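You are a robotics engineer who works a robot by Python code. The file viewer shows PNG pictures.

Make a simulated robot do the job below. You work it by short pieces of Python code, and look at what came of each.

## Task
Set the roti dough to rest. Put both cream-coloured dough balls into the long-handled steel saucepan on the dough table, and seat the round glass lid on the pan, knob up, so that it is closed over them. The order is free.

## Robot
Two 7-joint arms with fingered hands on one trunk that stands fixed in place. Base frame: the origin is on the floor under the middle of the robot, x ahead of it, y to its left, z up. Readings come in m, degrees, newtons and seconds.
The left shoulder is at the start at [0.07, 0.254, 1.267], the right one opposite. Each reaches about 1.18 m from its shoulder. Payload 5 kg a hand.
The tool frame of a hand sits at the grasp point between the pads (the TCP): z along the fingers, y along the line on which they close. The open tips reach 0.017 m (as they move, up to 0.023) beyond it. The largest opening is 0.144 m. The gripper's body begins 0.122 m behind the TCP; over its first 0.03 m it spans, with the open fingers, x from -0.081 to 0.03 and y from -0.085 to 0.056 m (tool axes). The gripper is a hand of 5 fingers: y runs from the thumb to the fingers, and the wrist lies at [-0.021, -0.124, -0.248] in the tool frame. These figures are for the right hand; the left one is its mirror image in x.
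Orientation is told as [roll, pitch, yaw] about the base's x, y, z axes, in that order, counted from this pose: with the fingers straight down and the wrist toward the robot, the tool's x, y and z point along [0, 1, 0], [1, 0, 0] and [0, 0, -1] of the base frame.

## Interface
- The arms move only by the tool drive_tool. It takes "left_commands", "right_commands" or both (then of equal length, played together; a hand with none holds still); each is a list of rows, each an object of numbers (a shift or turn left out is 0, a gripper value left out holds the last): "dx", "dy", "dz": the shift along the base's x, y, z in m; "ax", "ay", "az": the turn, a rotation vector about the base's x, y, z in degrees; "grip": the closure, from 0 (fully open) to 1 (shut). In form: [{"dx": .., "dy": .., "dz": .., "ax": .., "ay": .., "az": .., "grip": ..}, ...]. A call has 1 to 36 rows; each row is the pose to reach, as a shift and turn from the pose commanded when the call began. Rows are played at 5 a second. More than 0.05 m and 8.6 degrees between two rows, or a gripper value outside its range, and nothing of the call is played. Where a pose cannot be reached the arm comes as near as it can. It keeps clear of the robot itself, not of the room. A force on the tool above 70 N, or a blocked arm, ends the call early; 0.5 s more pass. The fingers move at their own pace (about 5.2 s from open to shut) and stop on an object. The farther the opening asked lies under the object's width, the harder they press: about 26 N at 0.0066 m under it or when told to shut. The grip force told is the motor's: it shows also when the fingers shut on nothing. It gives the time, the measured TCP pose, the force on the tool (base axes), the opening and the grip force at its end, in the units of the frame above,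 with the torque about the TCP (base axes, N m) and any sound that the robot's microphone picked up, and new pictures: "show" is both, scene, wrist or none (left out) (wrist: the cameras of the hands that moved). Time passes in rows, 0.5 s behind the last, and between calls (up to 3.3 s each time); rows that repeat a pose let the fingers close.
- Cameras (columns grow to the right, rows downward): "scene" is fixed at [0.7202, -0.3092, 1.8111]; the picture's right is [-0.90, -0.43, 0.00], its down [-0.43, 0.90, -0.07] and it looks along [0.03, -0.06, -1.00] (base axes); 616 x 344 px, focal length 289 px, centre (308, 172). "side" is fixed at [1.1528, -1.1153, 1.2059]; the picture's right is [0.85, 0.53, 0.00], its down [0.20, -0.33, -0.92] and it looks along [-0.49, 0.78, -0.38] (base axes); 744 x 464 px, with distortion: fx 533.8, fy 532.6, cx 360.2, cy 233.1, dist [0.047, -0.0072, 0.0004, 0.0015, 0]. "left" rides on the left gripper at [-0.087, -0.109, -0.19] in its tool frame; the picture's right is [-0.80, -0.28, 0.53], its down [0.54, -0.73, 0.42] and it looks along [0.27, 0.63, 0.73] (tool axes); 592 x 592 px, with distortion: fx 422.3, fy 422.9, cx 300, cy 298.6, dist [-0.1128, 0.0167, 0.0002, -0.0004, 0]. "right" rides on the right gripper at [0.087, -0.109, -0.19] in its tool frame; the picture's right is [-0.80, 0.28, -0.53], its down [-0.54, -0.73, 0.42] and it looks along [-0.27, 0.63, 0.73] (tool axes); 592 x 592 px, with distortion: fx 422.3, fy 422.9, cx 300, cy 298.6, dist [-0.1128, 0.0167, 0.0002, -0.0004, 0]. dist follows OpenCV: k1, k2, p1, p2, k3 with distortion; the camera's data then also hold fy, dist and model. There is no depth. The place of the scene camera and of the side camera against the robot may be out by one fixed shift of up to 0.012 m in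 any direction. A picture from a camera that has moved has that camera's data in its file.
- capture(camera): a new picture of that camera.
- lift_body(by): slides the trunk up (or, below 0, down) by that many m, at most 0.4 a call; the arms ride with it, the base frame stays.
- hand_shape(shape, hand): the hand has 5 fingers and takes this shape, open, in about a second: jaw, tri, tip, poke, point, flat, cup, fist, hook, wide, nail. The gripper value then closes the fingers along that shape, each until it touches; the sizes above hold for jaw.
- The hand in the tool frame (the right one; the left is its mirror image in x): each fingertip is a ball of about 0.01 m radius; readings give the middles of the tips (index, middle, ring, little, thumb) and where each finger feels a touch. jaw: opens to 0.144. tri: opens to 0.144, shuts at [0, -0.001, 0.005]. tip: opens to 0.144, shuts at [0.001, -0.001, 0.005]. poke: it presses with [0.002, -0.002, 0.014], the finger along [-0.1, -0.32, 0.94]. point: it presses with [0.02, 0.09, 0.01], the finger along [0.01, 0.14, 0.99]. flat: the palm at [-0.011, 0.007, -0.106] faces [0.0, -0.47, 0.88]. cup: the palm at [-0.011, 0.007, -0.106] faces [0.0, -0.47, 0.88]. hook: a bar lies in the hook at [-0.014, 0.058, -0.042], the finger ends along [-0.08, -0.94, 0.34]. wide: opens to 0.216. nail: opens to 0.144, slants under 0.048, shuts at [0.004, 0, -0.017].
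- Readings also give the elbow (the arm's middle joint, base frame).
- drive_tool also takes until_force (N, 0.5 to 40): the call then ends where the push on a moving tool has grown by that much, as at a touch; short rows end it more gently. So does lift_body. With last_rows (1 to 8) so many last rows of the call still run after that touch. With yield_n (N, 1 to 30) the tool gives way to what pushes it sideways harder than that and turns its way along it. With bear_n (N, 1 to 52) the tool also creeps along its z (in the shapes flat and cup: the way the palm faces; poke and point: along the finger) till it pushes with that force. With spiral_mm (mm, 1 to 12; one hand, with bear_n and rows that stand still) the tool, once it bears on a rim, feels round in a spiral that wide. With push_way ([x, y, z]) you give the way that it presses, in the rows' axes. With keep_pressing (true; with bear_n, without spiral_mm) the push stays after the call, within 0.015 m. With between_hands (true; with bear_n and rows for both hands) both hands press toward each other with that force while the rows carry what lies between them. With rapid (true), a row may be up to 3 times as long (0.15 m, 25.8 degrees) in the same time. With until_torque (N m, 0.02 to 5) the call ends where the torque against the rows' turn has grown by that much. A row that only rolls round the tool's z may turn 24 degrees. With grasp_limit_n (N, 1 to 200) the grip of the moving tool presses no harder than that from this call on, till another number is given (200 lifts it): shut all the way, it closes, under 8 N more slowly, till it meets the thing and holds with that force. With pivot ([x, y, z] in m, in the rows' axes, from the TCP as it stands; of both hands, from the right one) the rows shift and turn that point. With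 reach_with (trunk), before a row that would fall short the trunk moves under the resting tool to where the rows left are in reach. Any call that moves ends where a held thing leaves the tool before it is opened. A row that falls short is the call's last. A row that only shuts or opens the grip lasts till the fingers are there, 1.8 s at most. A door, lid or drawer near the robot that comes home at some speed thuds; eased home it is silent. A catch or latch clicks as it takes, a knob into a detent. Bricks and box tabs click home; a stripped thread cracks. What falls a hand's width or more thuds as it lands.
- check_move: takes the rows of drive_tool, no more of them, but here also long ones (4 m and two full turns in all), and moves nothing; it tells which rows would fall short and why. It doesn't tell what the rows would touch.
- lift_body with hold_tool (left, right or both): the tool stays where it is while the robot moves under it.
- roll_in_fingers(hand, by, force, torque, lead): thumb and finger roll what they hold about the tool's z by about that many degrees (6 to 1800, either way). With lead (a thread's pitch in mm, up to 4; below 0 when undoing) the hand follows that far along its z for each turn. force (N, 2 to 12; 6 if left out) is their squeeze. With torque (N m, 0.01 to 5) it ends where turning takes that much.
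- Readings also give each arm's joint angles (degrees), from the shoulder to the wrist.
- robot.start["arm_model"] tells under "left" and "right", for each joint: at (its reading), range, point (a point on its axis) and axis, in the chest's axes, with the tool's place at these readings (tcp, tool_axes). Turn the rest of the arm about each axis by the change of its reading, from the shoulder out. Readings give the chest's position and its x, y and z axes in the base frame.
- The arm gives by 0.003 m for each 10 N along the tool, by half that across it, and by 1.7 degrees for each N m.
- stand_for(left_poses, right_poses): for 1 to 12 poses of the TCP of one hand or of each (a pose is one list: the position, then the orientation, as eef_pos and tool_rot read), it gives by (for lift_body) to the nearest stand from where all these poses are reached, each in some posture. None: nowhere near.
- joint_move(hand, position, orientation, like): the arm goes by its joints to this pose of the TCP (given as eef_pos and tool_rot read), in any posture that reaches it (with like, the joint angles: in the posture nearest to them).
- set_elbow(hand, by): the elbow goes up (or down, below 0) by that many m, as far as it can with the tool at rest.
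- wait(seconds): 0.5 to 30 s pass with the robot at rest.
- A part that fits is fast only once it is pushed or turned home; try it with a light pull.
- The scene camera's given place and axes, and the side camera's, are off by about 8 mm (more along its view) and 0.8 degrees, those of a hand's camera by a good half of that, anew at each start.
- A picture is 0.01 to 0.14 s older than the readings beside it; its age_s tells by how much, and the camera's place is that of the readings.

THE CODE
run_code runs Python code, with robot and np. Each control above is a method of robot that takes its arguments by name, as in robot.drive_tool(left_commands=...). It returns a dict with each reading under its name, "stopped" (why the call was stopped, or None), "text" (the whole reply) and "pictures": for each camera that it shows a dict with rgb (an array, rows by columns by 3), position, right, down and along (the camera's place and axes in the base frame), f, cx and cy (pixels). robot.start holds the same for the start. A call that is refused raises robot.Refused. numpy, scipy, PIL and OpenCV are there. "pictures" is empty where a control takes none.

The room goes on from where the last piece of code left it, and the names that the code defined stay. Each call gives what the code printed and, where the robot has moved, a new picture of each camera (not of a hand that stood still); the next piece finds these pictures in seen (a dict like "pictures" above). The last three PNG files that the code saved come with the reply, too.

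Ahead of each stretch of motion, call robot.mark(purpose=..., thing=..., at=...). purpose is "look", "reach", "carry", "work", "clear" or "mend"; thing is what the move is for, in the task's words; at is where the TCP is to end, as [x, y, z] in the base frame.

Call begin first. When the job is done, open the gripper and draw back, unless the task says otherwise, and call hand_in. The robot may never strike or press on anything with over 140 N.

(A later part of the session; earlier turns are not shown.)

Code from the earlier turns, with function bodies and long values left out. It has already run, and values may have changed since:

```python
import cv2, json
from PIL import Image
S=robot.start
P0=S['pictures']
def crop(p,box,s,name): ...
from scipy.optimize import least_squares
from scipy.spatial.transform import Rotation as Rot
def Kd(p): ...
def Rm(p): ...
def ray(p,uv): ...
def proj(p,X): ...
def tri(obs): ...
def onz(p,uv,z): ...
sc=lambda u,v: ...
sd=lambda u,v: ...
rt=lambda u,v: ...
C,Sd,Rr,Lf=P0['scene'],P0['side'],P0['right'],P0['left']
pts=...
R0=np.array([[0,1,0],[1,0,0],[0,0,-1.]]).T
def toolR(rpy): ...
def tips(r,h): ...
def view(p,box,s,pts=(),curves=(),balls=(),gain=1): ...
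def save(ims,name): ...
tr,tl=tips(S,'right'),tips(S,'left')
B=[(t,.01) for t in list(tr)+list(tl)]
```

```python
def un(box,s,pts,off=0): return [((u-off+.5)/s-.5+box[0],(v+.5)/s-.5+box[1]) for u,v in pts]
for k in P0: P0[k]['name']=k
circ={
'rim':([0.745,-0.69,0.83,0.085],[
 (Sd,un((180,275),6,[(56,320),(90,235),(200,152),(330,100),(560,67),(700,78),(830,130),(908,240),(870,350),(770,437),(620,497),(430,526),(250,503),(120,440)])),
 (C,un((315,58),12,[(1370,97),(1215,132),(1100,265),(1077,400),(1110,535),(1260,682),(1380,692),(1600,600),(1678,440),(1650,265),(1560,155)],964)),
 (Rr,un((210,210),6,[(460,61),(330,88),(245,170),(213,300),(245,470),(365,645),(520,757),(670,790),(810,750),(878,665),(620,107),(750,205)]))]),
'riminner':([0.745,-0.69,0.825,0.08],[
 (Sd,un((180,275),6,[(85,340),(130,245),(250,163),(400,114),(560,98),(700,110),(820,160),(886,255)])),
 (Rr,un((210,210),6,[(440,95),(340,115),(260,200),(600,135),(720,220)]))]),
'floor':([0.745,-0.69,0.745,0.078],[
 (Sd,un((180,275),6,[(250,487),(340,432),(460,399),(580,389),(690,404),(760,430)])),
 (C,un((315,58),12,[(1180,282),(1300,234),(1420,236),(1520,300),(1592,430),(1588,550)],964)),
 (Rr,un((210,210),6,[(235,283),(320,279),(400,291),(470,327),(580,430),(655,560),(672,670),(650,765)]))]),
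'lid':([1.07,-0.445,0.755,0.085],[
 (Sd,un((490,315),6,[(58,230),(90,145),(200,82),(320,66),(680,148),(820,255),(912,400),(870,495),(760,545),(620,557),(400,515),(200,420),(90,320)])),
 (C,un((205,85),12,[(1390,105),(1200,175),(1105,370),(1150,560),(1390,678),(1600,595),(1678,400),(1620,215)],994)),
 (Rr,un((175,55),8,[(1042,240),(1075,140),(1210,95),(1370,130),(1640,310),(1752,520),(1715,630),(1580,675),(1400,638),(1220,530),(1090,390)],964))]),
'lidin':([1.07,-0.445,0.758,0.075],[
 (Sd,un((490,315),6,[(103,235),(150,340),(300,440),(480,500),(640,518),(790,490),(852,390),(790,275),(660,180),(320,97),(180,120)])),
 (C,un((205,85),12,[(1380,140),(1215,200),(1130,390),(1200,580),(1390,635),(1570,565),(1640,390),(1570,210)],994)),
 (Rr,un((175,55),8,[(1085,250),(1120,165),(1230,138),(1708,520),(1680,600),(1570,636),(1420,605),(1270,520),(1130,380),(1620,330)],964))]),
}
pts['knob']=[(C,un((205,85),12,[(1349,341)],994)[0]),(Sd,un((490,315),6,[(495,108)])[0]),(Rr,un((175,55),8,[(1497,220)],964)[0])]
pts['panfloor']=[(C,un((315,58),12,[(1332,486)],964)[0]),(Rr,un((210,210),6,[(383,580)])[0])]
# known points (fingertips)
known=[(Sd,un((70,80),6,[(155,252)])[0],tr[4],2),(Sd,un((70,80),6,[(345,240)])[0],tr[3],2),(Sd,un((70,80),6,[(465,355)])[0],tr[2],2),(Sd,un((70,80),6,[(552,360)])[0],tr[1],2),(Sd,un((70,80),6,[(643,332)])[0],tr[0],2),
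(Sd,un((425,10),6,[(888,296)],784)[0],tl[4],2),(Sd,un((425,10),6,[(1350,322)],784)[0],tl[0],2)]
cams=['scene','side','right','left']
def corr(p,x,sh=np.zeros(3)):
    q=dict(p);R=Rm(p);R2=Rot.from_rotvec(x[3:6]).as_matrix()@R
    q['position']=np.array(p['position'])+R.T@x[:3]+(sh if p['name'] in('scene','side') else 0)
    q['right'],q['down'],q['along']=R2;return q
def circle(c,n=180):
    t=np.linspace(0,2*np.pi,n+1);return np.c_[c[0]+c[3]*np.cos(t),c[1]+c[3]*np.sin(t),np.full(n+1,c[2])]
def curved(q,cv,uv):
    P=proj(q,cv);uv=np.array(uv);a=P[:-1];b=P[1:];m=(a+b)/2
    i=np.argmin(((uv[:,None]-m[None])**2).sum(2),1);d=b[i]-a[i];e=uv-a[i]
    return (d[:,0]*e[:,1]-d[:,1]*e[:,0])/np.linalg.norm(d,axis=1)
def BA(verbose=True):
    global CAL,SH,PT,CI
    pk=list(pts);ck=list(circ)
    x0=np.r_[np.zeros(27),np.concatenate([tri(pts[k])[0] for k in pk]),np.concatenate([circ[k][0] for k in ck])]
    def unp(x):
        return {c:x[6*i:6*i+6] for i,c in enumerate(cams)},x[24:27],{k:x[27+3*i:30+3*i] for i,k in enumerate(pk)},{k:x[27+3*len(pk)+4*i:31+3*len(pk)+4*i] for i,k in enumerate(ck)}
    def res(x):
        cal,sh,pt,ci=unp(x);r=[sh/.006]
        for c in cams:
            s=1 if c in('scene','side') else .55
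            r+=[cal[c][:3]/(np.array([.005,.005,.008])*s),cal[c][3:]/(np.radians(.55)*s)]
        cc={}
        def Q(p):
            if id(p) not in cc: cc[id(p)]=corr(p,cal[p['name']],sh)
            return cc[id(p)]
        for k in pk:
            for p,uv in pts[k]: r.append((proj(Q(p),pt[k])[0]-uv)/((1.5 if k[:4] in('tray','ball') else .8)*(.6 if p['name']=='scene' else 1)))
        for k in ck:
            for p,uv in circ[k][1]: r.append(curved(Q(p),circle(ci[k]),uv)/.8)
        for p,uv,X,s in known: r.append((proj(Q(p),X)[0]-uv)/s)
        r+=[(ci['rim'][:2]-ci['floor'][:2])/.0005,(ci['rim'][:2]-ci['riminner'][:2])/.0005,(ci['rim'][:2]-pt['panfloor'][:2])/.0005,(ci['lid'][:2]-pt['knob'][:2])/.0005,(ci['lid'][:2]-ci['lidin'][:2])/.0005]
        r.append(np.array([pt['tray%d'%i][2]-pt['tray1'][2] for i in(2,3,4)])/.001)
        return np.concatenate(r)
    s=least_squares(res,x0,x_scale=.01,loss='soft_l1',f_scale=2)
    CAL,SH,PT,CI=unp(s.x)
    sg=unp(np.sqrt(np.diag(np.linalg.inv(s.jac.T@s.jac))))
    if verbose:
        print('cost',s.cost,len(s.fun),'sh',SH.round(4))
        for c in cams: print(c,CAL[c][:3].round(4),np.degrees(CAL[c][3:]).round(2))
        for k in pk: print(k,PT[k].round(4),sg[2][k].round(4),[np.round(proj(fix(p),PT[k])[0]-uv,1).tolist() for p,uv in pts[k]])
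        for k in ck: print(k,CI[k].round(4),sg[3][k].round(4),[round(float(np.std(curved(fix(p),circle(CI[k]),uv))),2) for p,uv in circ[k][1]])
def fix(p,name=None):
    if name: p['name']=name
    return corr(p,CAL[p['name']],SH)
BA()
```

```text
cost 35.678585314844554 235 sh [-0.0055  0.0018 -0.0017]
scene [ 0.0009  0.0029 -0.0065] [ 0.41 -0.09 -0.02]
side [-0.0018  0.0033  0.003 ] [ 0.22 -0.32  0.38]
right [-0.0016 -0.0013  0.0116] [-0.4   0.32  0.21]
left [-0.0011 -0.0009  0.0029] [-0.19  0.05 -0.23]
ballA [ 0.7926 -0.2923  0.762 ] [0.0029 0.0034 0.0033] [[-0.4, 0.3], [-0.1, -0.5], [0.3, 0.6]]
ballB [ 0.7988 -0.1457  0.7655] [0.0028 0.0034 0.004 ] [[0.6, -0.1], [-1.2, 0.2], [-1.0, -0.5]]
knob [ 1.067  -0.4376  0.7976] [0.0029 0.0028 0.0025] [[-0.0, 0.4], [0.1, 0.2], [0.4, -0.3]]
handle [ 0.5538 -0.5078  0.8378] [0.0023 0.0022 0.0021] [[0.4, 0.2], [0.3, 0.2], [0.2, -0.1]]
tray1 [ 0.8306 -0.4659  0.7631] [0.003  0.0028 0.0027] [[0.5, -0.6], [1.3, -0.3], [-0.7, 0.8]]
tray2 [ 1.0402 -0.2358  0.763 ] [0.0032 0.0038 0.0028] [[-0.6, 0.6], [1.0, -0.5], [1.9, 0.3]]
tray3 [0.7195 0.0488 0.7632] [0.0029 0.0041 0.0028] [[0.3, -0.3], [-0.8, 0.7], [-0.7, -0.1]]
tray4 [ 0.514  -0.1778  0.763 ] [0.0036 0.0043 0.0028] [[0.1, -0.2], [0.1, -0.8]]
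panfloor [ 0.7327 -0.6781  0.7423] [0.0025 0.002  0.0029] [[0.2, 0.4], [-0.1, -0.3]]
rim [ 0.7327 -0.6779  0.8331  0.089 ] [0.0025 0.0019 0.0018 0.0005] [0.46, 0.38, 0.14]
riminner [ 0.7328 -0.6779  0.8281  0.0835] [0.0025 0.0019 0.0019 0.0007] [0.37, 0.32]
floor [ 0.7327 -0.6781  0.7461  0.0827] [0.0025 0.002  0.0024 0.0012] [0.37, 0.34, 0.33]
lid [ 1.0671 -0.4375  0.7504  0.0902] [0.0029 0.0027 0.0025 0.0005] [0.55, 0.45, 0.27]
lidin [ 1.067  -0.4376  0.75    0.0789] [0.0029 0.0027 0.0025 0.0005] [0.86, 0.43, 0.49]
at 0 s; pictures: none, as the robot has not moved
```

```python
def ballmask(p,X,s=4,half=60,thr=None):
    u=proj(fix(p),X)[0];H,W=p['rgb'].shape[:2]
    x0,y0=max(0,int(u[0]-half)),max(0,int(u[1]-half));x1,y1=min(W,int(u[0]+half)),min(H,int(u[1]+half))
    im=cv2.resize(np.asarray(p['rgb'])[y0:y1,x0:x1].astype(np.float32),None,fx=s,fy=s,interpolation=cv2.INTER_CUBIC)
    y=((im[...,0]+im[...,1])/2-im[...,2])/(im.mean(2)+20)
    y=cv2.GaussianBlur(y,(0,0),s*.4)
    m=(y>(thr or .15)).astype(np.uint8)
    cs,_=cv2.findContours(m,cv2.RETR_EXTERNAL,cv2.CHAIN_APPROX_NONE)
    c0=((u[0]-x0)*s,(u[1]-y0)*s)
    c=max(cs,key=lambda c:cv2.pointPolygonTest(cv2.convexHull(c),c0,True))
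    c=cv2.convexHull(c)[:,0,:]
    return (c+.5)/s-.5+[x0,y0]
ims=[];OUT={}
for k,ps in (('ballA',[C,Sd,Rr]),('ballB',[C,Sd,Lf])):
    for p in ps:
        c=ballmask(p,PT[k]);OUT[k,p['name']]=c
        u=c.mean(0).astype(int);h=20 if p is C else 50;s=400//(2*h)
        box=(u[0]-h,u[1]-h,u[0]+h,u[1]+h);im=view(p,box,s)
        cv2.polylines(im,[np.round((c-box[:2]+.5)*s-.5).astype(np.int32)],True,(0,255,0),1);ims.append(im)
    W=np.array([onz(fix(C),uv,0.764) for uv in OUT[k,'scene']])[:,:2]
    print(k,'centre',((W.max(0)+W.min(0))/2).round(4),{a:round(float(np.ptp(W@[np.cos(np.radians(a)),np.sin(np.radians(a))])),4) for a in range(-90,90,15)})
save(ims[:3],'a.png');save(ims[3:],'b.png')
def ellfit(obs,X0):
    def res(x):
        Rz=Rot.from_euler('z',x[6]).as_matrix();A=np.diag(1/x[3:6])@Rz.T;r=[]
        for rays in RY:
            for o,v in rays:
                o2=A@(o-x[:3]);v2=A@v;v2/=np.linalg.norm(v2);r.append((np.linalg.norm(o2-(o2@v2)*v2)-1)/np.sqrt(len(rays)))
        return r
    RY=[[ray(fix(p),uv) for uv in c] for p,c in obs]
    s=least_squares(res,np.r_[X0,.042,.04,.027,0.3]);return s.x.round(4),s.cost
print(ellfit([(p,OUT['ballA',p['name']]) for p in (C,Sd,Rr)],PT['ballA']))
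print(ellfit([(p,OUT['ballB',p['name']]) for p in (C,Sd,Lf)],PT['ballB']))
print('back edge',[onz(fix(C),uv,.738).round(3) for uv in[(148,0),(200,160),(248,305)]])
print('front edge',[onz(fix(C),uv,.738).round(3) for uv in[(333,0),(390,153),(431,268)]])
print('sill',tri([(fix(C),(159,191)),(fix(Lf),(331,76)),(fix(Sd),(634,88))]))
for yaw in(-40,-20,0,20,40):
  for pitch in (0,-10,-20,-30):
    r=robot.stand_for(right_poses=[[1.067,-.4376,.785,0,pitch,yaw]]);print(yaw,pitch,r['text'][:150])
```

```text
ballA centre [ 0.7913 -0.2962] {-90: 0.0889, -75: 0.0885, -60: 0.0873, -45: 0.0876, -30: 0.0903, -15: 0.0921, 0: 0.0929, 15: 0.0927, 30: 0.0913, 45: 0.0906, 60: 0.0903, 75: 0.0896}
ballB centre [ 0.8008 -0.1421] {-90: 0.0919, -75: 0.0918, -60: 0.0908, -45: 0.0889, -30: 0.0855, -15: 0.0853, 0: 0.0877, 15: 0.0887, 30: 0.0892, 45: 0.0892, 60: 0.0899, 75: 0.0907}
(array([ 0.7931, -0.2937,  0.7618,  0.0449,  0.0436,  0.022 ,  0.5737]), np.float64(0.003999101902799026))
(array([ 0.8002, -0.1441,  0.7651,  0.0423,  0.0445,  0.0268,  0.1492]), np.float64(0.002479845431027399))
back edge [array([ 1.587, -0.7  ,  0.738]), array([ 1.124, -0.232,  0.738]), array([0.727, 0.164, 0.738])]
front edge [array([ 0.941, -1.011,  0.738]), array([ 0.493, -0.563,  0.738]), array([ 0.181, -0.243,  0.738])]
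sill (array([ 1.05086818, -0.14147902,  1.08143113]), [array([ 0.2, -0.6]), array([-3.4, -1.2]), array([-1.8,  1.5])])
-40 0 by: None
-40 -10 by: None
-40 -20 by: -0.2
-40 -30 by: -0.3
-20 0 by: None
-20 -10 by: -0.2
-20 -20 by: -0.2
-20 -30 by: -0.3
0 0 by: None
0 -10 by: -0.3
0 -20 by: -0.2
0 -30 by: -0.3
20 0 by: None
20 -10 by: None
20 -20 by: None
20 -30 by: -0.3
40 0 by: None
40 -10 by: None
40 -20 by: None
40 -30 by: None
at 0 s; pictures: scene, side, a.png, b.png
```

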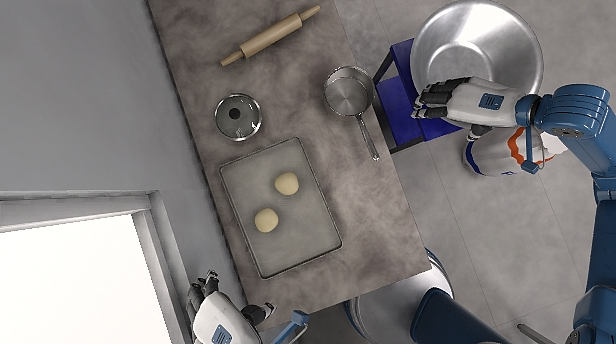

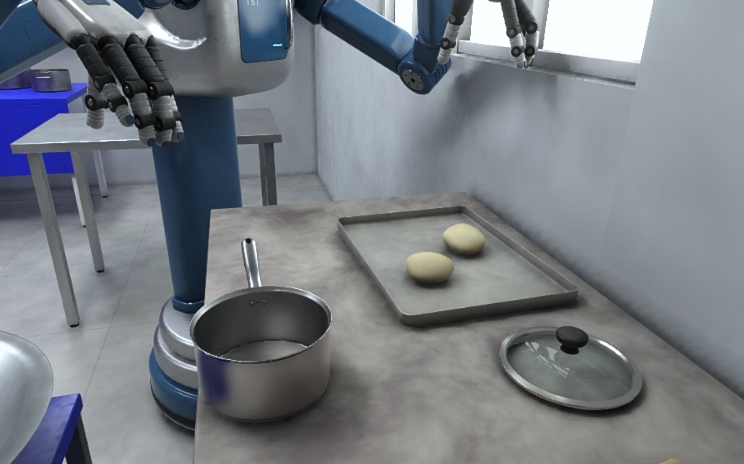

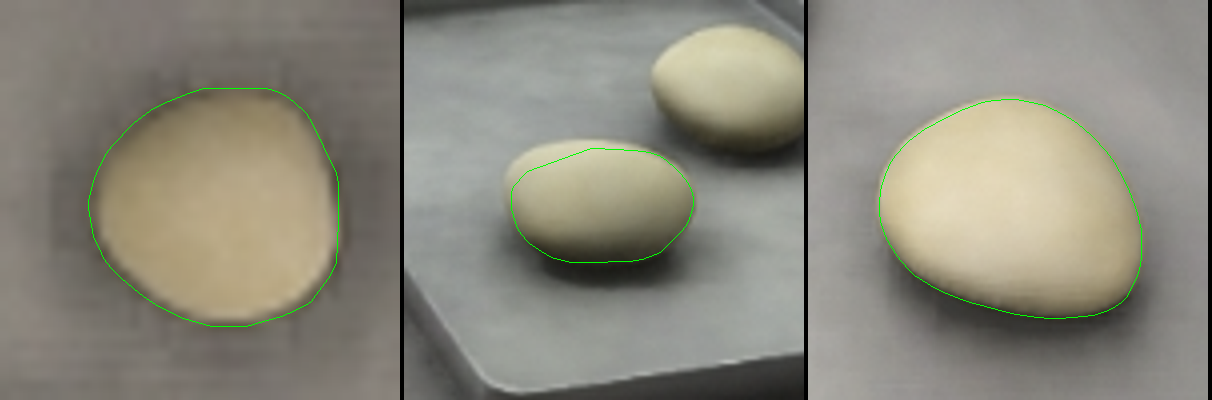

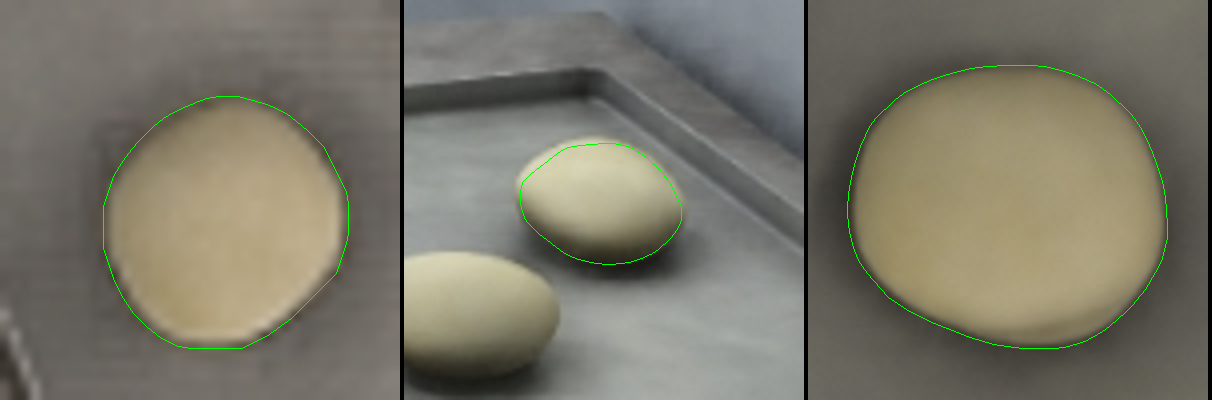

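```python
cur={'right':[np.array(S['right_eef_pos']),toolR(S['right_tool_rot'])],'left':[np.array(S['left_eef_pos']),toolR(S['left_tool_rot'])]}
def row(h,p,R,g=None):
    d=np.array(p)-cur[h][0];a=Rot.from_matrix(R@cur[h][1].T).as_rotvec(degrees=True)
    r=dict(dx=float(d[0]),dy=float(d[1]),dz=float(d[2]),ax=float(a[0]),ay=float(a[1]),az=float(a[2]))
    if g is not None: r['grip']=float(g)
    return r
def chk(h,ws):
    r=robot.check_move(**{h+'_commands':[row(h,p,toolR(o)) for p,o in ws]});print(r['text']);return r
r=chk('right',[([.793,-.294,.87],[15,0,-20]),([.793,-.294,.77],[15,0,-20]),([.793,-.294,.89],[15,0,-20]),([.745,-.65,.89],[15,0,-30]),([.745,-.65,.775],[15,0,-30]),([.745,-.65,.89],[15,0,-30]),([.80,-.144,.87],[-15,0,-20]),([.80,-.144,.77],[-15,0,-20]),([.80,-.144,.89],[-15,0,-20]),([.715,-.71,.89],[-15,0,-30]),([.715,-.71,.79],[-15,0,-30])])
print(r.keys())
for p in (0,-5,-10,-15,-20,-25): chk('right',[([1.067,-.4376,.79],[0,p,-20])])
save([view(Lf,(200,0,592,330),3,gain=1.5),view(C,(110,150,290,344),5,gain=1.3)],'a.png')
save([view(Sd,(380,0,700,230),5)],'b.png')
```

```text
right hand would fall short: row 7, 8, 9 (row 7: the arm would meet the other arm; short by 0.013 m and 1.0 degrees; another posture of the arm reaches the last pose; with reach_with the robot looks for a place from which the rows are in reach)
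right fingertips at the last pose, as now bent (base frame): [[0.787, -0.744, 0.784], [0.776, -0.766, 0.79], [0.766, -0.784, 0.802], [0.756, -0.795, 0.833], [0.641, -0.669, 0.789]]
dict_keys(['stopped', 'text', 'right hand would fall short', 'right fingertips at the last pose, as now bent (base frame)', 'pictures'])
right hand would fall short: row 1 (row 1: the arm is stretched; short by 0.014 m and 0.0 degrees; the last pose is in reach with the trunk moved by -0.05 m; with reach_with the robot looks for a place from which the rows are in reach)
right fingertips at the last pose, as now bent (base frame): [[1.144, -0.457, 0.787], [1.137, -0.481, 0.786], [1.13, -0.503, 0.792], [1.119, -0.522, 0.818], [0.987, -0.409, 0.789]]
every row is in reach
right fingertips at the last pose, as now bent (base frame): [[1.144, -0.457, 0.794], [1.137, -0.481, 0.793], [1.129, -0.502, 0.799], [1.117, -0.521, 0.824], [0.988, -0.409, 0.781]]
every row is in reach
right fingertips at the last pose, as now bent (base frame): [[1.144, -0.457, 0.801], [1.136, -0.481, 0.8], [1.129, -0.502, 0.806], [1.114, -0.52, 0.831], [0.989, -0.41, 0.774]]
every row is in reach
right fingertips at the last pose, as now bent (base frame): [[1.143, -0.456, 0.808], [1.135, -0.48, 0.807], [1.127, -0.502, 0.813], [1.11, -0.519, 0.837], [0.991, -0.41, 0.767]]
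every row is in reach
right fingertips at the last pose, as now bent (base frame): [[1.141, -0.456, 0.815], [1.134, -0.48, 0.814], [1.125, -0.501, 0.82], [1.106, -0.517, 0.843], [0.993, -0.411, 0.76]]
every row is in reach
right fingertips at the last pose, as now bent (base frame): [[1.139, -0.455, 0.821], [1.132, -0.479, 0.821], [1.122, -0.5, 0.827], [1.102, -0.516, 0.849], [0.996, -0.412, 0.754]]
at 0 s; pictures: scene, side, b.png
```

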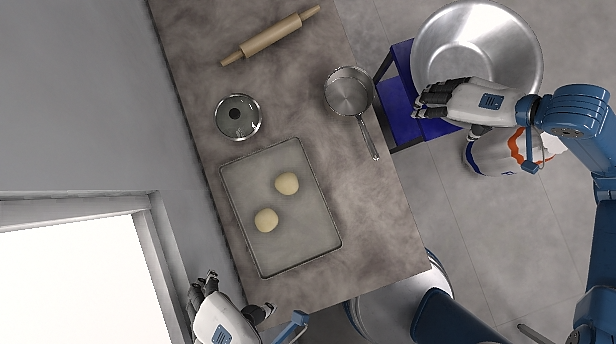

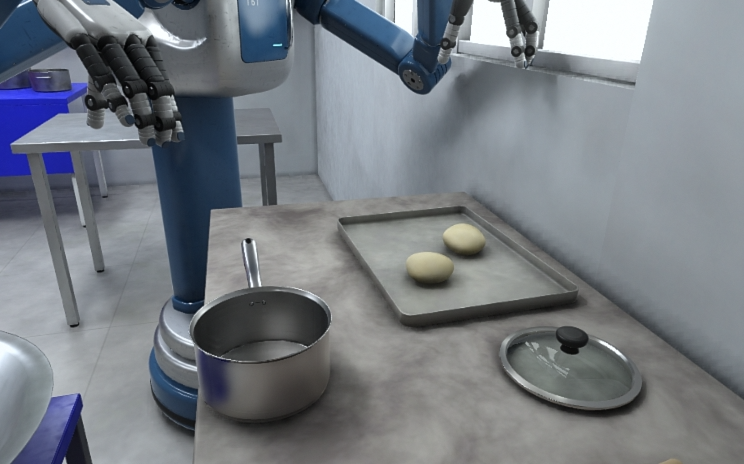

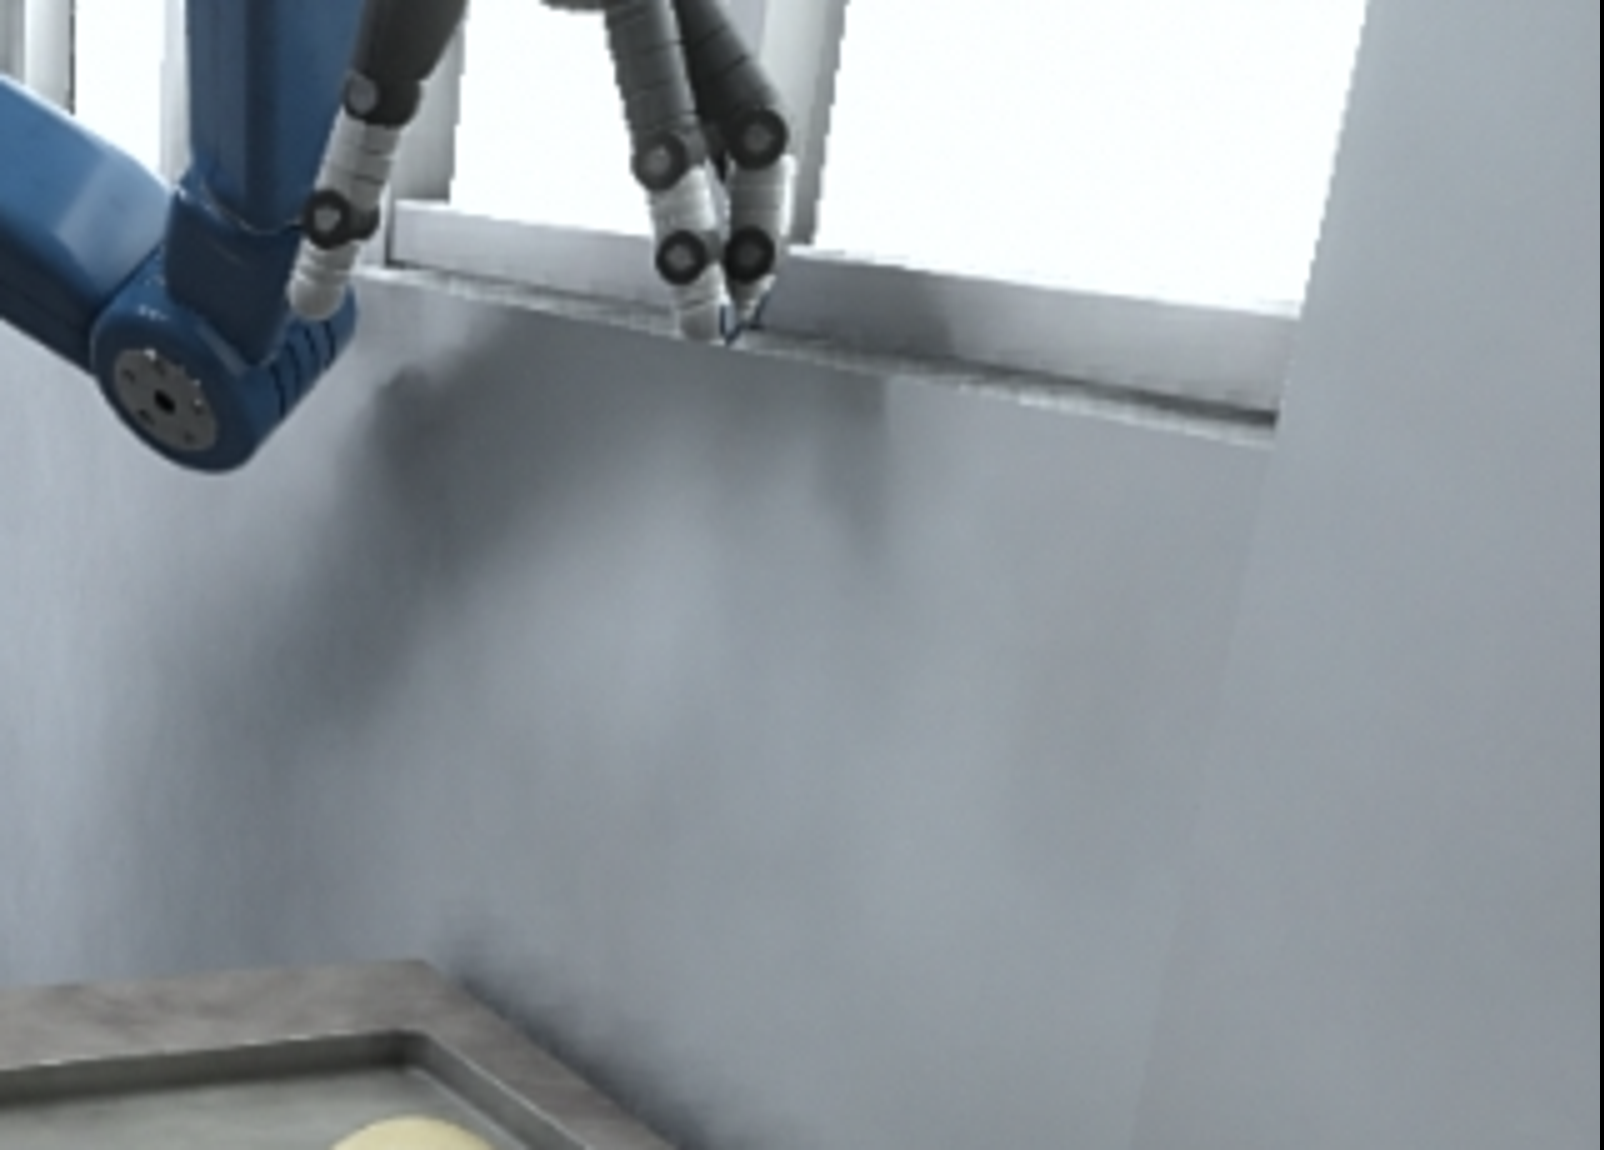

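```python
robot.mark(purpose='reach',thing='dough ball',at=[0.80,-0.144,0.77])
r=robot.hand_shape(shape='tri',hand='right');print(r['text'])
def caps(names=('scene','side','right')):
    out={}
    for n in names:
        q=robot.capture(camera=n);out[n]=q['pictures'][n];out[n]['name']=n
    return out
P1=caps();r1=r
B=[(t,.01) for t in tips(r,'right')]
save([view(fix(P1['side']),(40,0,210,160),6,balls=B,gain=1.4),view(fix(P1['right']),(190,150,592,592),2,balls=B,gain=1.4)],'a.png')
for yaw in(-30,-20,-10,0,10):
  for ro in (0,10,20):
    o=[ro,0,yaw];print(o,end=' ')
    print(robot.check_move(right_commands=[row('right',p,toolR(o)) for p in([.78,-.17,.87],[.80,-.144,.83],[.80,-.144,.77])])['text'].split('\n')[0][:120])
```

```text
clock: 0.9
left_eef_pos: [0.7571, -0.0201, 1.1058]
left_tool_rot: [0.1, 0.0, 0.0]
left_wrist_force: [0.6, -0.3, -0.4]
left_moment: [-0.02, -0.01, 0.0]
left_width: 0.1437
left_grip_force: 0.2
left_shape: jaw
left_fingertips: [[-0.0092, 0.0807, 0.0048], [0.016, 0.0818, 0.006], [0.0398, 0.0827, 0.0001], [0.061, 0.0796, -0.0268], [0.0008, -0.0831, 0.0023]]
left_joint angles: [59.8, 6.1, -39.3, 102.6, 20.8, -115.5, 45.0]
left_elbow: [0.4897, 0.281, 1.0557]
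right_eef_pos: [0.4629, -0.6284, 1.0403]
right_tool_rot: [0.1, 0.0, 0.1]
right_wrist_force: [0.5, -0.4, 1.1]
right_moment: [-0.02, -0.01, 0.01]
right_width: 0.142
right_grip_force: 0.1
right_shape: tri
right_fingertips: [[0.0114, 0.0813, 0.0054], [-0.0142, 0.0829, 0.0061], [-0.0361, -0.0105, -0.0748], [-0.0519, -0.0129, -0.0784], [-0.0003, -0.0825, 0.0026]]
right_joint angles: [-32.3, 57.4, 59.0, 125.8, 73.2, -85.8, 6.7]
right_elbow: [-0.0345, -0.6596, 1.0653]
trunk travel left (down, up): [-0.365, 0.575]
chest position: [0.0056, -0.003, 1.2672]
chest axes: [[1.0, 0.0, -0.0041], [0.0, 1.0, 0.0028], [0.0041, -0.0028, 1.0]]
[0, 0, -30] every row is in reach
[10, 0, -30] every row is in reach
[20, 0, -30] every row is in reach
[0, 0, -20] every row is in reach
[10, 0, -20] every row is in reach
[20, 0, -20] every row is in reach
[0, 0, -10] every row is in reach
[10, 0, -10] every row is in reach
[20, 0, -10] every row is in reach
[0, 0, 0] every row is in reach
[10, 0, 0] every row is in reach
[20, 0, 0] every row is in reach
[0, 0, 10] every row is in reach
[10, 0, 10] every row is in reach
[20, 0, 10] every row is in reach
at 1 s; pictures: scene, side, a.png
```

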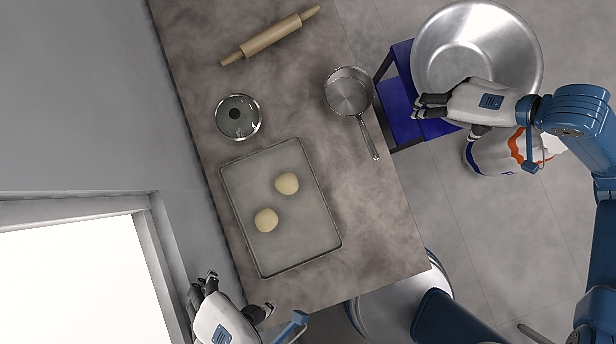

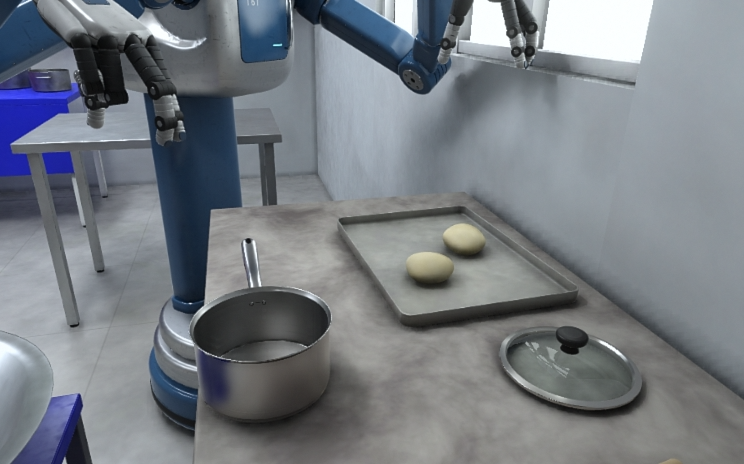

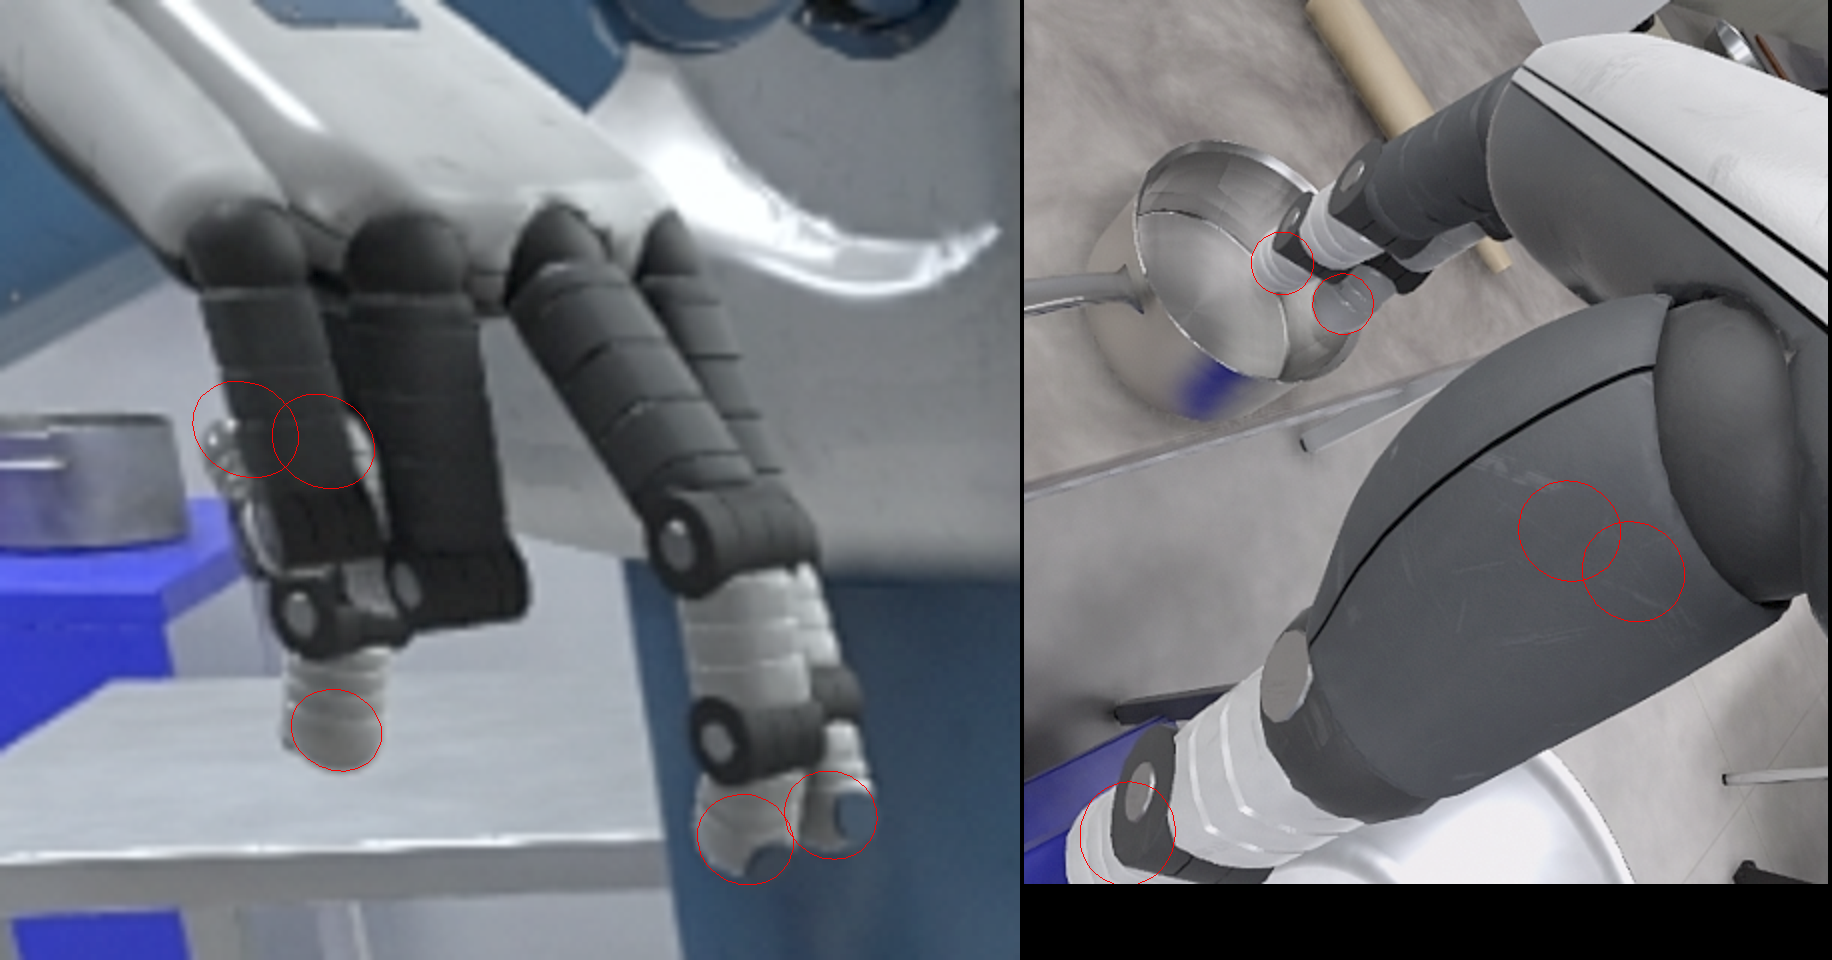

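```python
def toolplane(p,uv,pos,R,x):
    o,v=ray(p,uv);o=R.T@(o-pos);v=R.T@v;return o+v*(x-o[0])/v[0]
for n,uv,x in(('iDIP',(680,260),-.02),('iPIP',(660,162),-.02),('mDIP',(748,256),.006),('mPIP',(760,138),.006),('tIP',(327,217),-.012),('tMCP',(365,95),-.014)):
    print(n,toolplane(fix(Sd),un((380,0),5,[uv])[0],*cur['left'],x).round(4))
def ortho(p,c,z,h=.07,n=420):
    g=np.linspace(-h,h,n);X,Y=np.meshgrid(c[0]+g,c[1]-g)
    uv=proj(p,np.c_[X.ravel(),Y.ravel(),np.full(n*n,z)]).reshape(n,n,2).astype(np.float32)
    im=cv2.remap(np.asarray(p['rgb']).astype(np.uint8),uv[...,0],uv[...,1],cv2.INTER_CUBIC)
    cv2.drawMarker(im,(n//2,n//2),(255,0,0),cv2.MARKER_CROSS,12,1);return im
def oc(im,rad,h=.07):
    n=im.shape[0];cv2.circle(im,(n//2,n//2),int(round(rad/h*n/2)),(0,255,0),1);return im
save([oc(ortho(fix(p),PT[k],.765),.0425) for k,p in(('ballB',C),('ballB',Lf),('ballA',C),('ballA',Rr))],'a.png')
```

```text
iDIP [-0.02    0.0739 -0.0183]
iPIP [-0.02    0.0618 -0.0526]
mDIP [ 0.006   0.0921 -0.0188]
mPIP [ 0.006   0.0907 -0.0607]
tIP [-0.012  -0.0746 -0.0287]
tMCP [-0.014  -0.0612 -0.0746]
at 1 s; pictures: a.png
```

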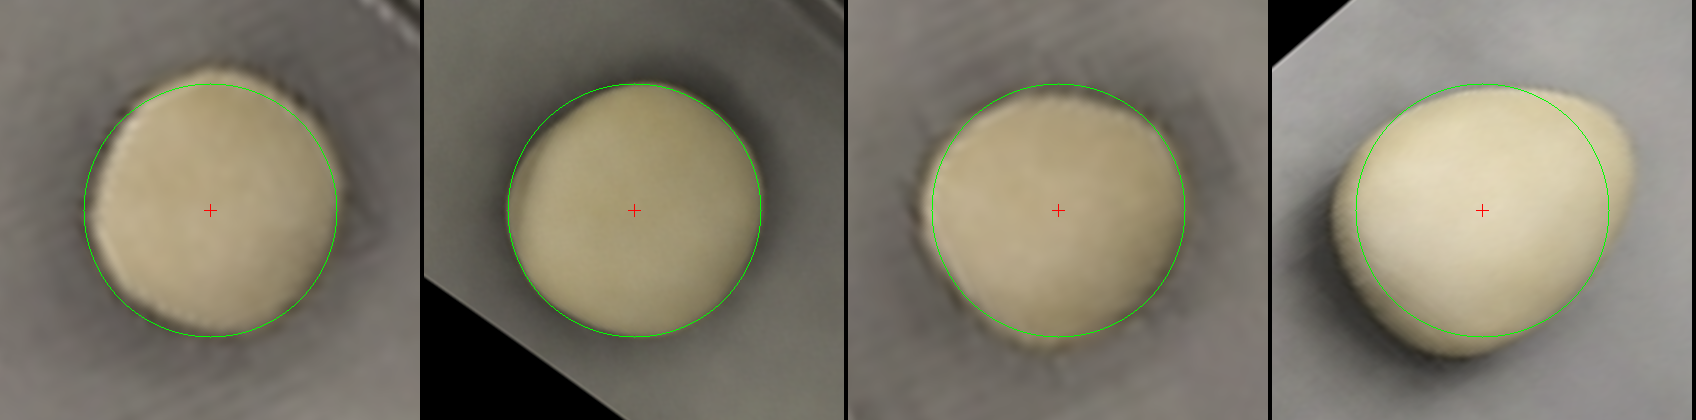

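```python
from scipy.spatial.transform import Slerp
def bez(P,n=200):
    from math import comb
    P=np.array(P,float);t=np.linspace(0,1,n)[:,None];k=len(P)-1
    return sum(comb(k,i)*t**i*(1-t)**(k-i)*P[i] for i in range(k+1))
def rounded(P,rad=.06):
    P=[np.array(p,float) for p in P];out=[P[0][None]]
    for a,b,c in zip(P,P[1:],P[2:]):
        la,lc=np.linalg.norm(a-b),np.linalg.norm(c-b)
        out.append(bez([b+(a-b)/la*min(rad,la/2),b,b+(c-b)/lc*min(rad,lc/2)],30))
    out.append(P[-1][None]);return np.vstack(out)
def path(ws,rpy=None,g=None,step=.042,acc=.014,h='right',rad=.06,rwin=(0,1),gat=0,rstep=6):
    Pp=rounded([cur[h][0]]+list(ws),rad);s=np.r_[0,np.cumsum(np.linalg.norm(np.diff(Pp,axis=0),axis=1))];L=s[-1]
    R1=cur[h][1] if rpy is None else (toolR(rpy) if np.ndim(rpy)==1 else rpy)
    ang=np.degrees(Rot.from_matrix(R1@cur[h][1].T).magnitude())
    n=1
    while True:
        v=np.array([min(step,acc*(i+1),acc*(n-i)) for i in range(n)])
        if v.sum()>=L and ang*v.max()/v.sum()/(rwin[1]-rwin[0])<=rstep: break
        n+=1
    u=np.cumsum(v)/v.sum();sl=Slerp([0,1],Rot.from_matrix([cur[h][1],R1]));out=[]
    for a in u:
        out.append((np.array([np.interp(a*L,s,Pp[:,i]) for i in range(3)]),sl(np.clip((a-rwin[0])/(rwin[1]-rwin[0]),0,1)).as_matrix(),g if a>=gat else None))
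    return out
def brief(r,h='right'):
    o='left' if h=='right' else 'right'
    print('\n'.join(l for l in r['text'].split('\n') if not l.startswith(o) and not l.startswith('chest axes') and not l.startswith('trunk')));print('stopped:',r['stopped'],'| other hand',r[o+'_eef_pos'],r[o+'_wrist_force'])
def play(ps,h='right',check=True,**kw):
    global last
    rows=[row(h,*p) for p in ps]
    if check:
        t=robot.check_move(**{h+'_commands':rows})['text'].split('\n')[0]
        if 'every row' not in t: raise RuntimeError(t)
    r=robot.drive_tool(**{h+'_commands':rows},**kw);last=r
    if r['stopped'] or any(k in kw for k in('bear_n','yield_n')): cur[h]=[np.array(r[h+'_eef_pos']),toolR(r[h+'_tool_rot'])]
    else: cur[h]=[np.array(ps[-1][0]),ps[-1][1]]
    brief(r,h);return r
oB=[15,0,-25];RB=toolR(oB);gB=np.array([.8005,-.144,.767])
pre=gB-RB[:,2]*.065
robot.mark(purpose='reach',thing='dough ball',at=gB.tolist())
ps=path([pre-RB[:,2]*.05+[-.02,-.02,0],pre],oB,g=.22,rwin=(0,.8));print(len(ps))
r2=play(ps)
P2=caps()
B=[(t,.01) for t in tips(r2,'right')[[0,1,4]]]
save([view(fix(P2['side']),(380,130,540,300),5,balls=B,gain=1.3),view(fix(P2['right']),(0,100,450,592),2,balls=B,pts=[PT['ballB'],PT['tray3'],PT['tray2'],PT['tray4']],curves=[circle([.8005,-.144,.765,.0415])],gain=1.3)],'a.png')
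```

```text
17
clock: 6.1
right_eef_pos: [0.7913, -0.1581, 0.8315]
right_tool_rot: [14.8, -0.1, -25.0]
right_wrist_force: [0.2, 0.6, -0.1]
right_moment: [0.01, 0.0, 0.0]
right_width: 0.1135
right_grip_force: 0.1
right_shape: tri
right_fingertips: [[0.012, 0.0665, 0.0062], [-0.0122, 0.0656, 0.0065], [-0.0355, -0.01, -0.079], [-0.0512, -0.0115, -0.0882], [0.0004, -0.0666, 0.0038]]
right_joint angles: [31.9, 25.6, -35.2, 105.1, 12.6, -85.9, 67.1]
right_elbow: [0.3222, -0.4385, 0.9175]
right joints allow a turn about the tool's z of: [50.0, -230.0]
chest position: [0.0076, -0.0008, 1.2663]
stopped: None | other hand [0.7572, -0.0201, 1.1057] [0.4, -1.1, -0.4]
at 6 s; pictures: scene, right, side, a.png
```

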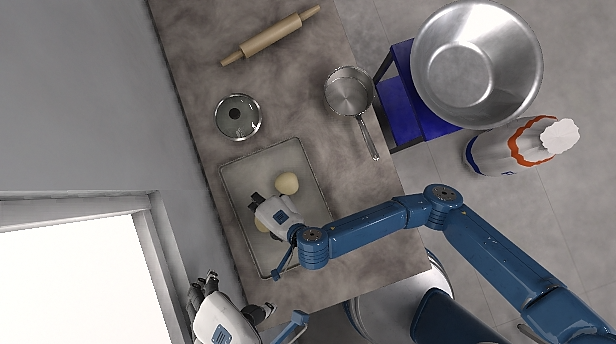

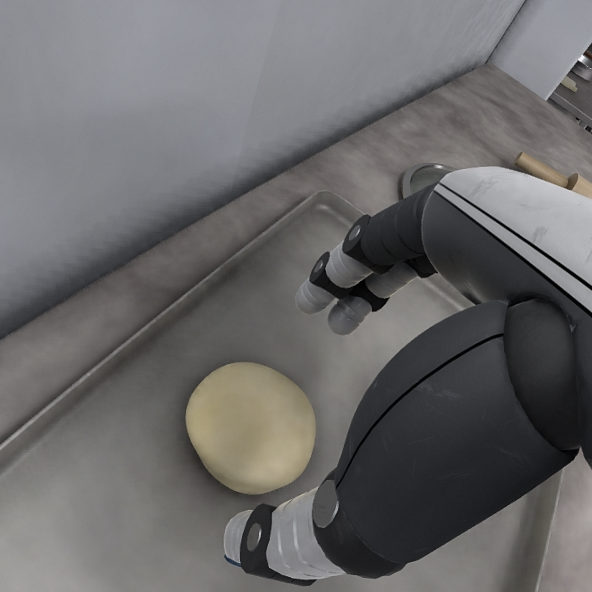

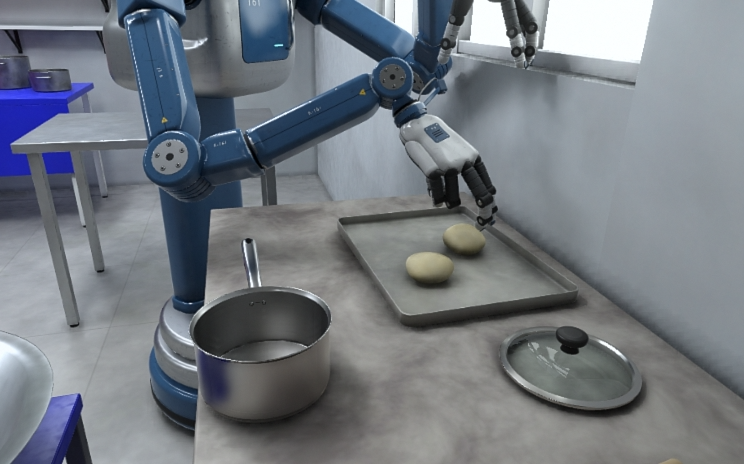

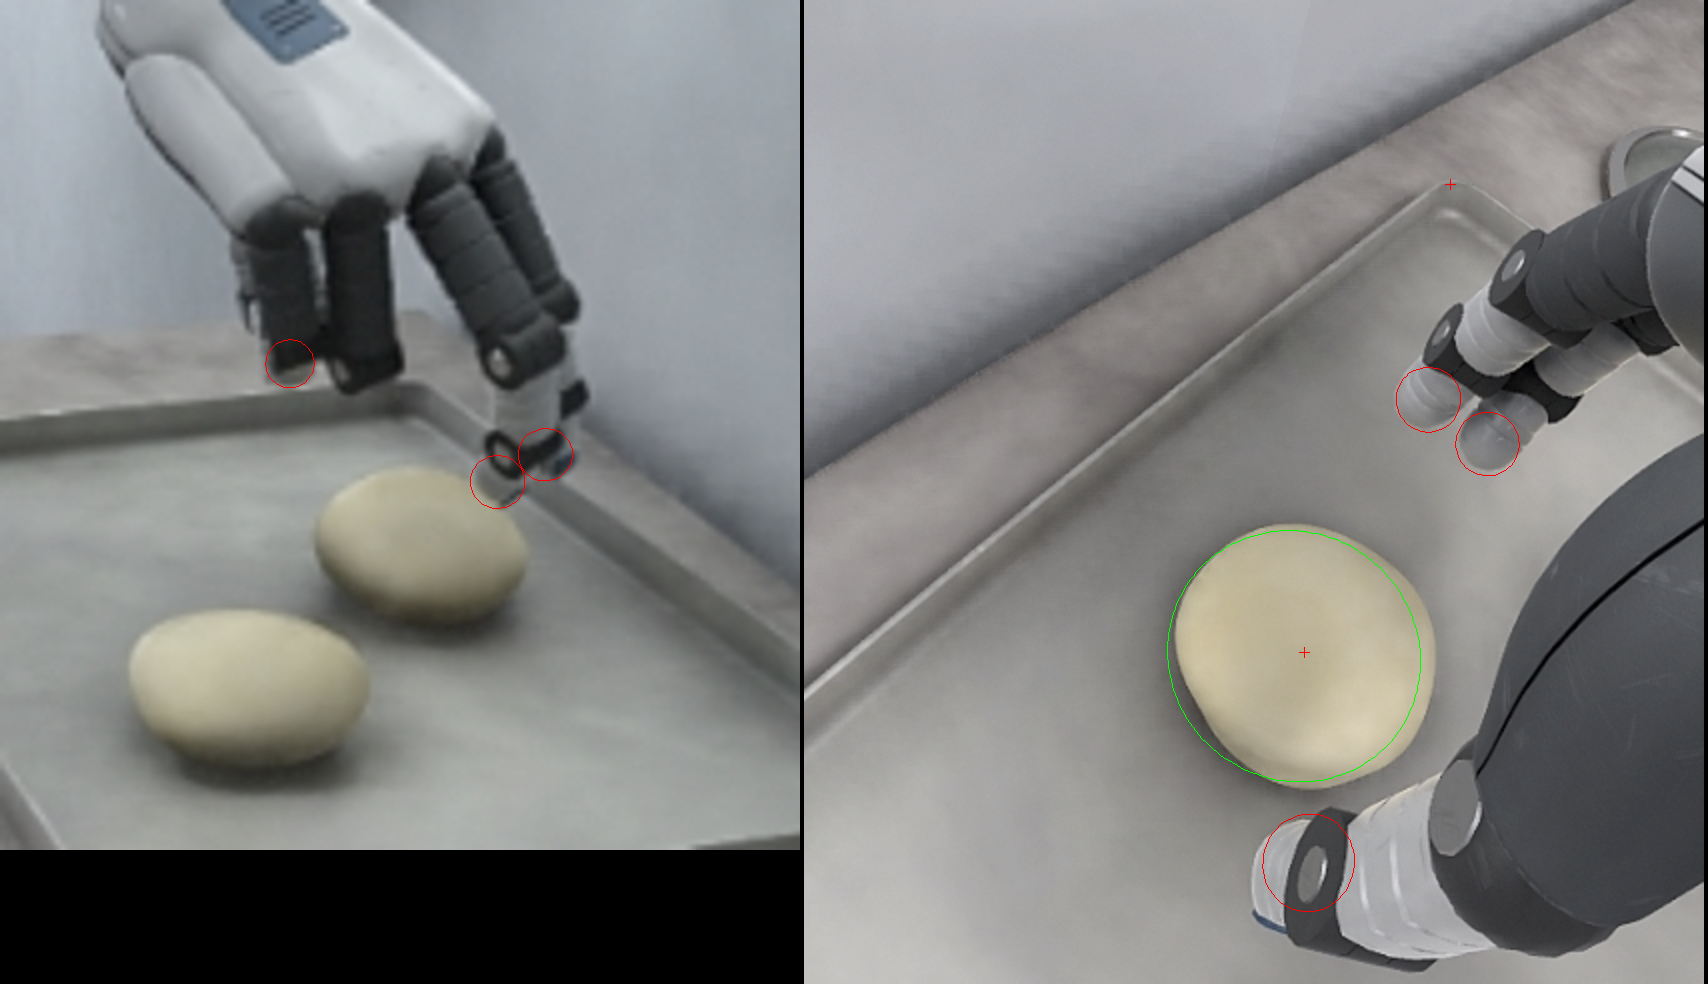

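```python
gB=np.array([.7995,-.1465,.7665])
r=play(path([gB],step=.022,acc=.011))
if not r['stopped'] and np.linalg.norm(r['right_wrist_force'])<3:
    r3=play([(gB,RB,.55)],grasp_limit_n=8)
P3=caps()
B=[(t,.01) for t in tips(last,'right')[[0,1,4]]]
save([view(fix(P3['side']),(380,130,540,300),5,balls=B,gain=1.3),view(fix(P3['right']),(0,100,450,592),2,balls=B,gain=1.3)],'a.png')
```

```text
clock: 7.4
right_eef_pos: [0.7965, -0.147, 0.7673]
right_tool_rot: [14.8, 0.0, -24.9]
right_wrist_force: [0.2, 1.4, 0.1]
right_moment: [0.03, 0.0, -0.01]
right_width: 0.1135
right_grip_force: 0.1
right_shape: tri
right_fingertips: [[0.012, 0.0665, 0.0062], [-0.0122, 0.0656, 0.0065], [-0.0355, -0.01, -0.079], [-0.0512, -0.0115, -0.0882], [0.0004, -0.0666, 0.0038]]
right_joint angles: [29.4, 24.0, -37.4, 99.6, 9.3, -79.2, 68.3]
right_elbow: [0.3084, -0.4243, 0.9025]
right joints allow a turn about the tool's z of: [80.0, -230.0]
chest position: [0.0076, -0.0016, 1.2678]
stopped: None | other hand [0.7571, -0.0201, 1.1057] [0.1, -0.3, 0.5]
clock: 9.3
right_eef_pos: [0.7965, -0.1471, 0.7677]
right_tool_rot: [14.9, -0.2, -25.0]
right_wrist_force: [0.4, -0.1, 0.9]
right_mean force: [0.4, -0.1, 0.1]
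right_moment: [0.01, 0.01, -0.01]
right_width: 0.061
right_grip_force: 3.2
right_shape: tri
right_fingertips: [[0.0123, 0.041, 0.0064], [-0.0133, 0.0401, 0.0046], [-0.0351, -0.0098, -0.0866], [-0.0509, -0.0099, -0.0942], [0.0004, -0.0415, 0.0037]]
right_joint angles: [29.4, 24.0, -37.4, 99.6, 9.3, -79.2, 68.4]
right_elbow: [0.3084, -0.4243, 0.9025]
right joints allow a turn about the tool's z of: [80.0, -230.0]
chest position: [0.0077, -0.0015, 1.2677]
stopped: None | other hand [0.7572, -0.02, 1.1057] [0.6, 0.3, -0.4]
at 9 s; pictures: scene, right, side, a.png
```

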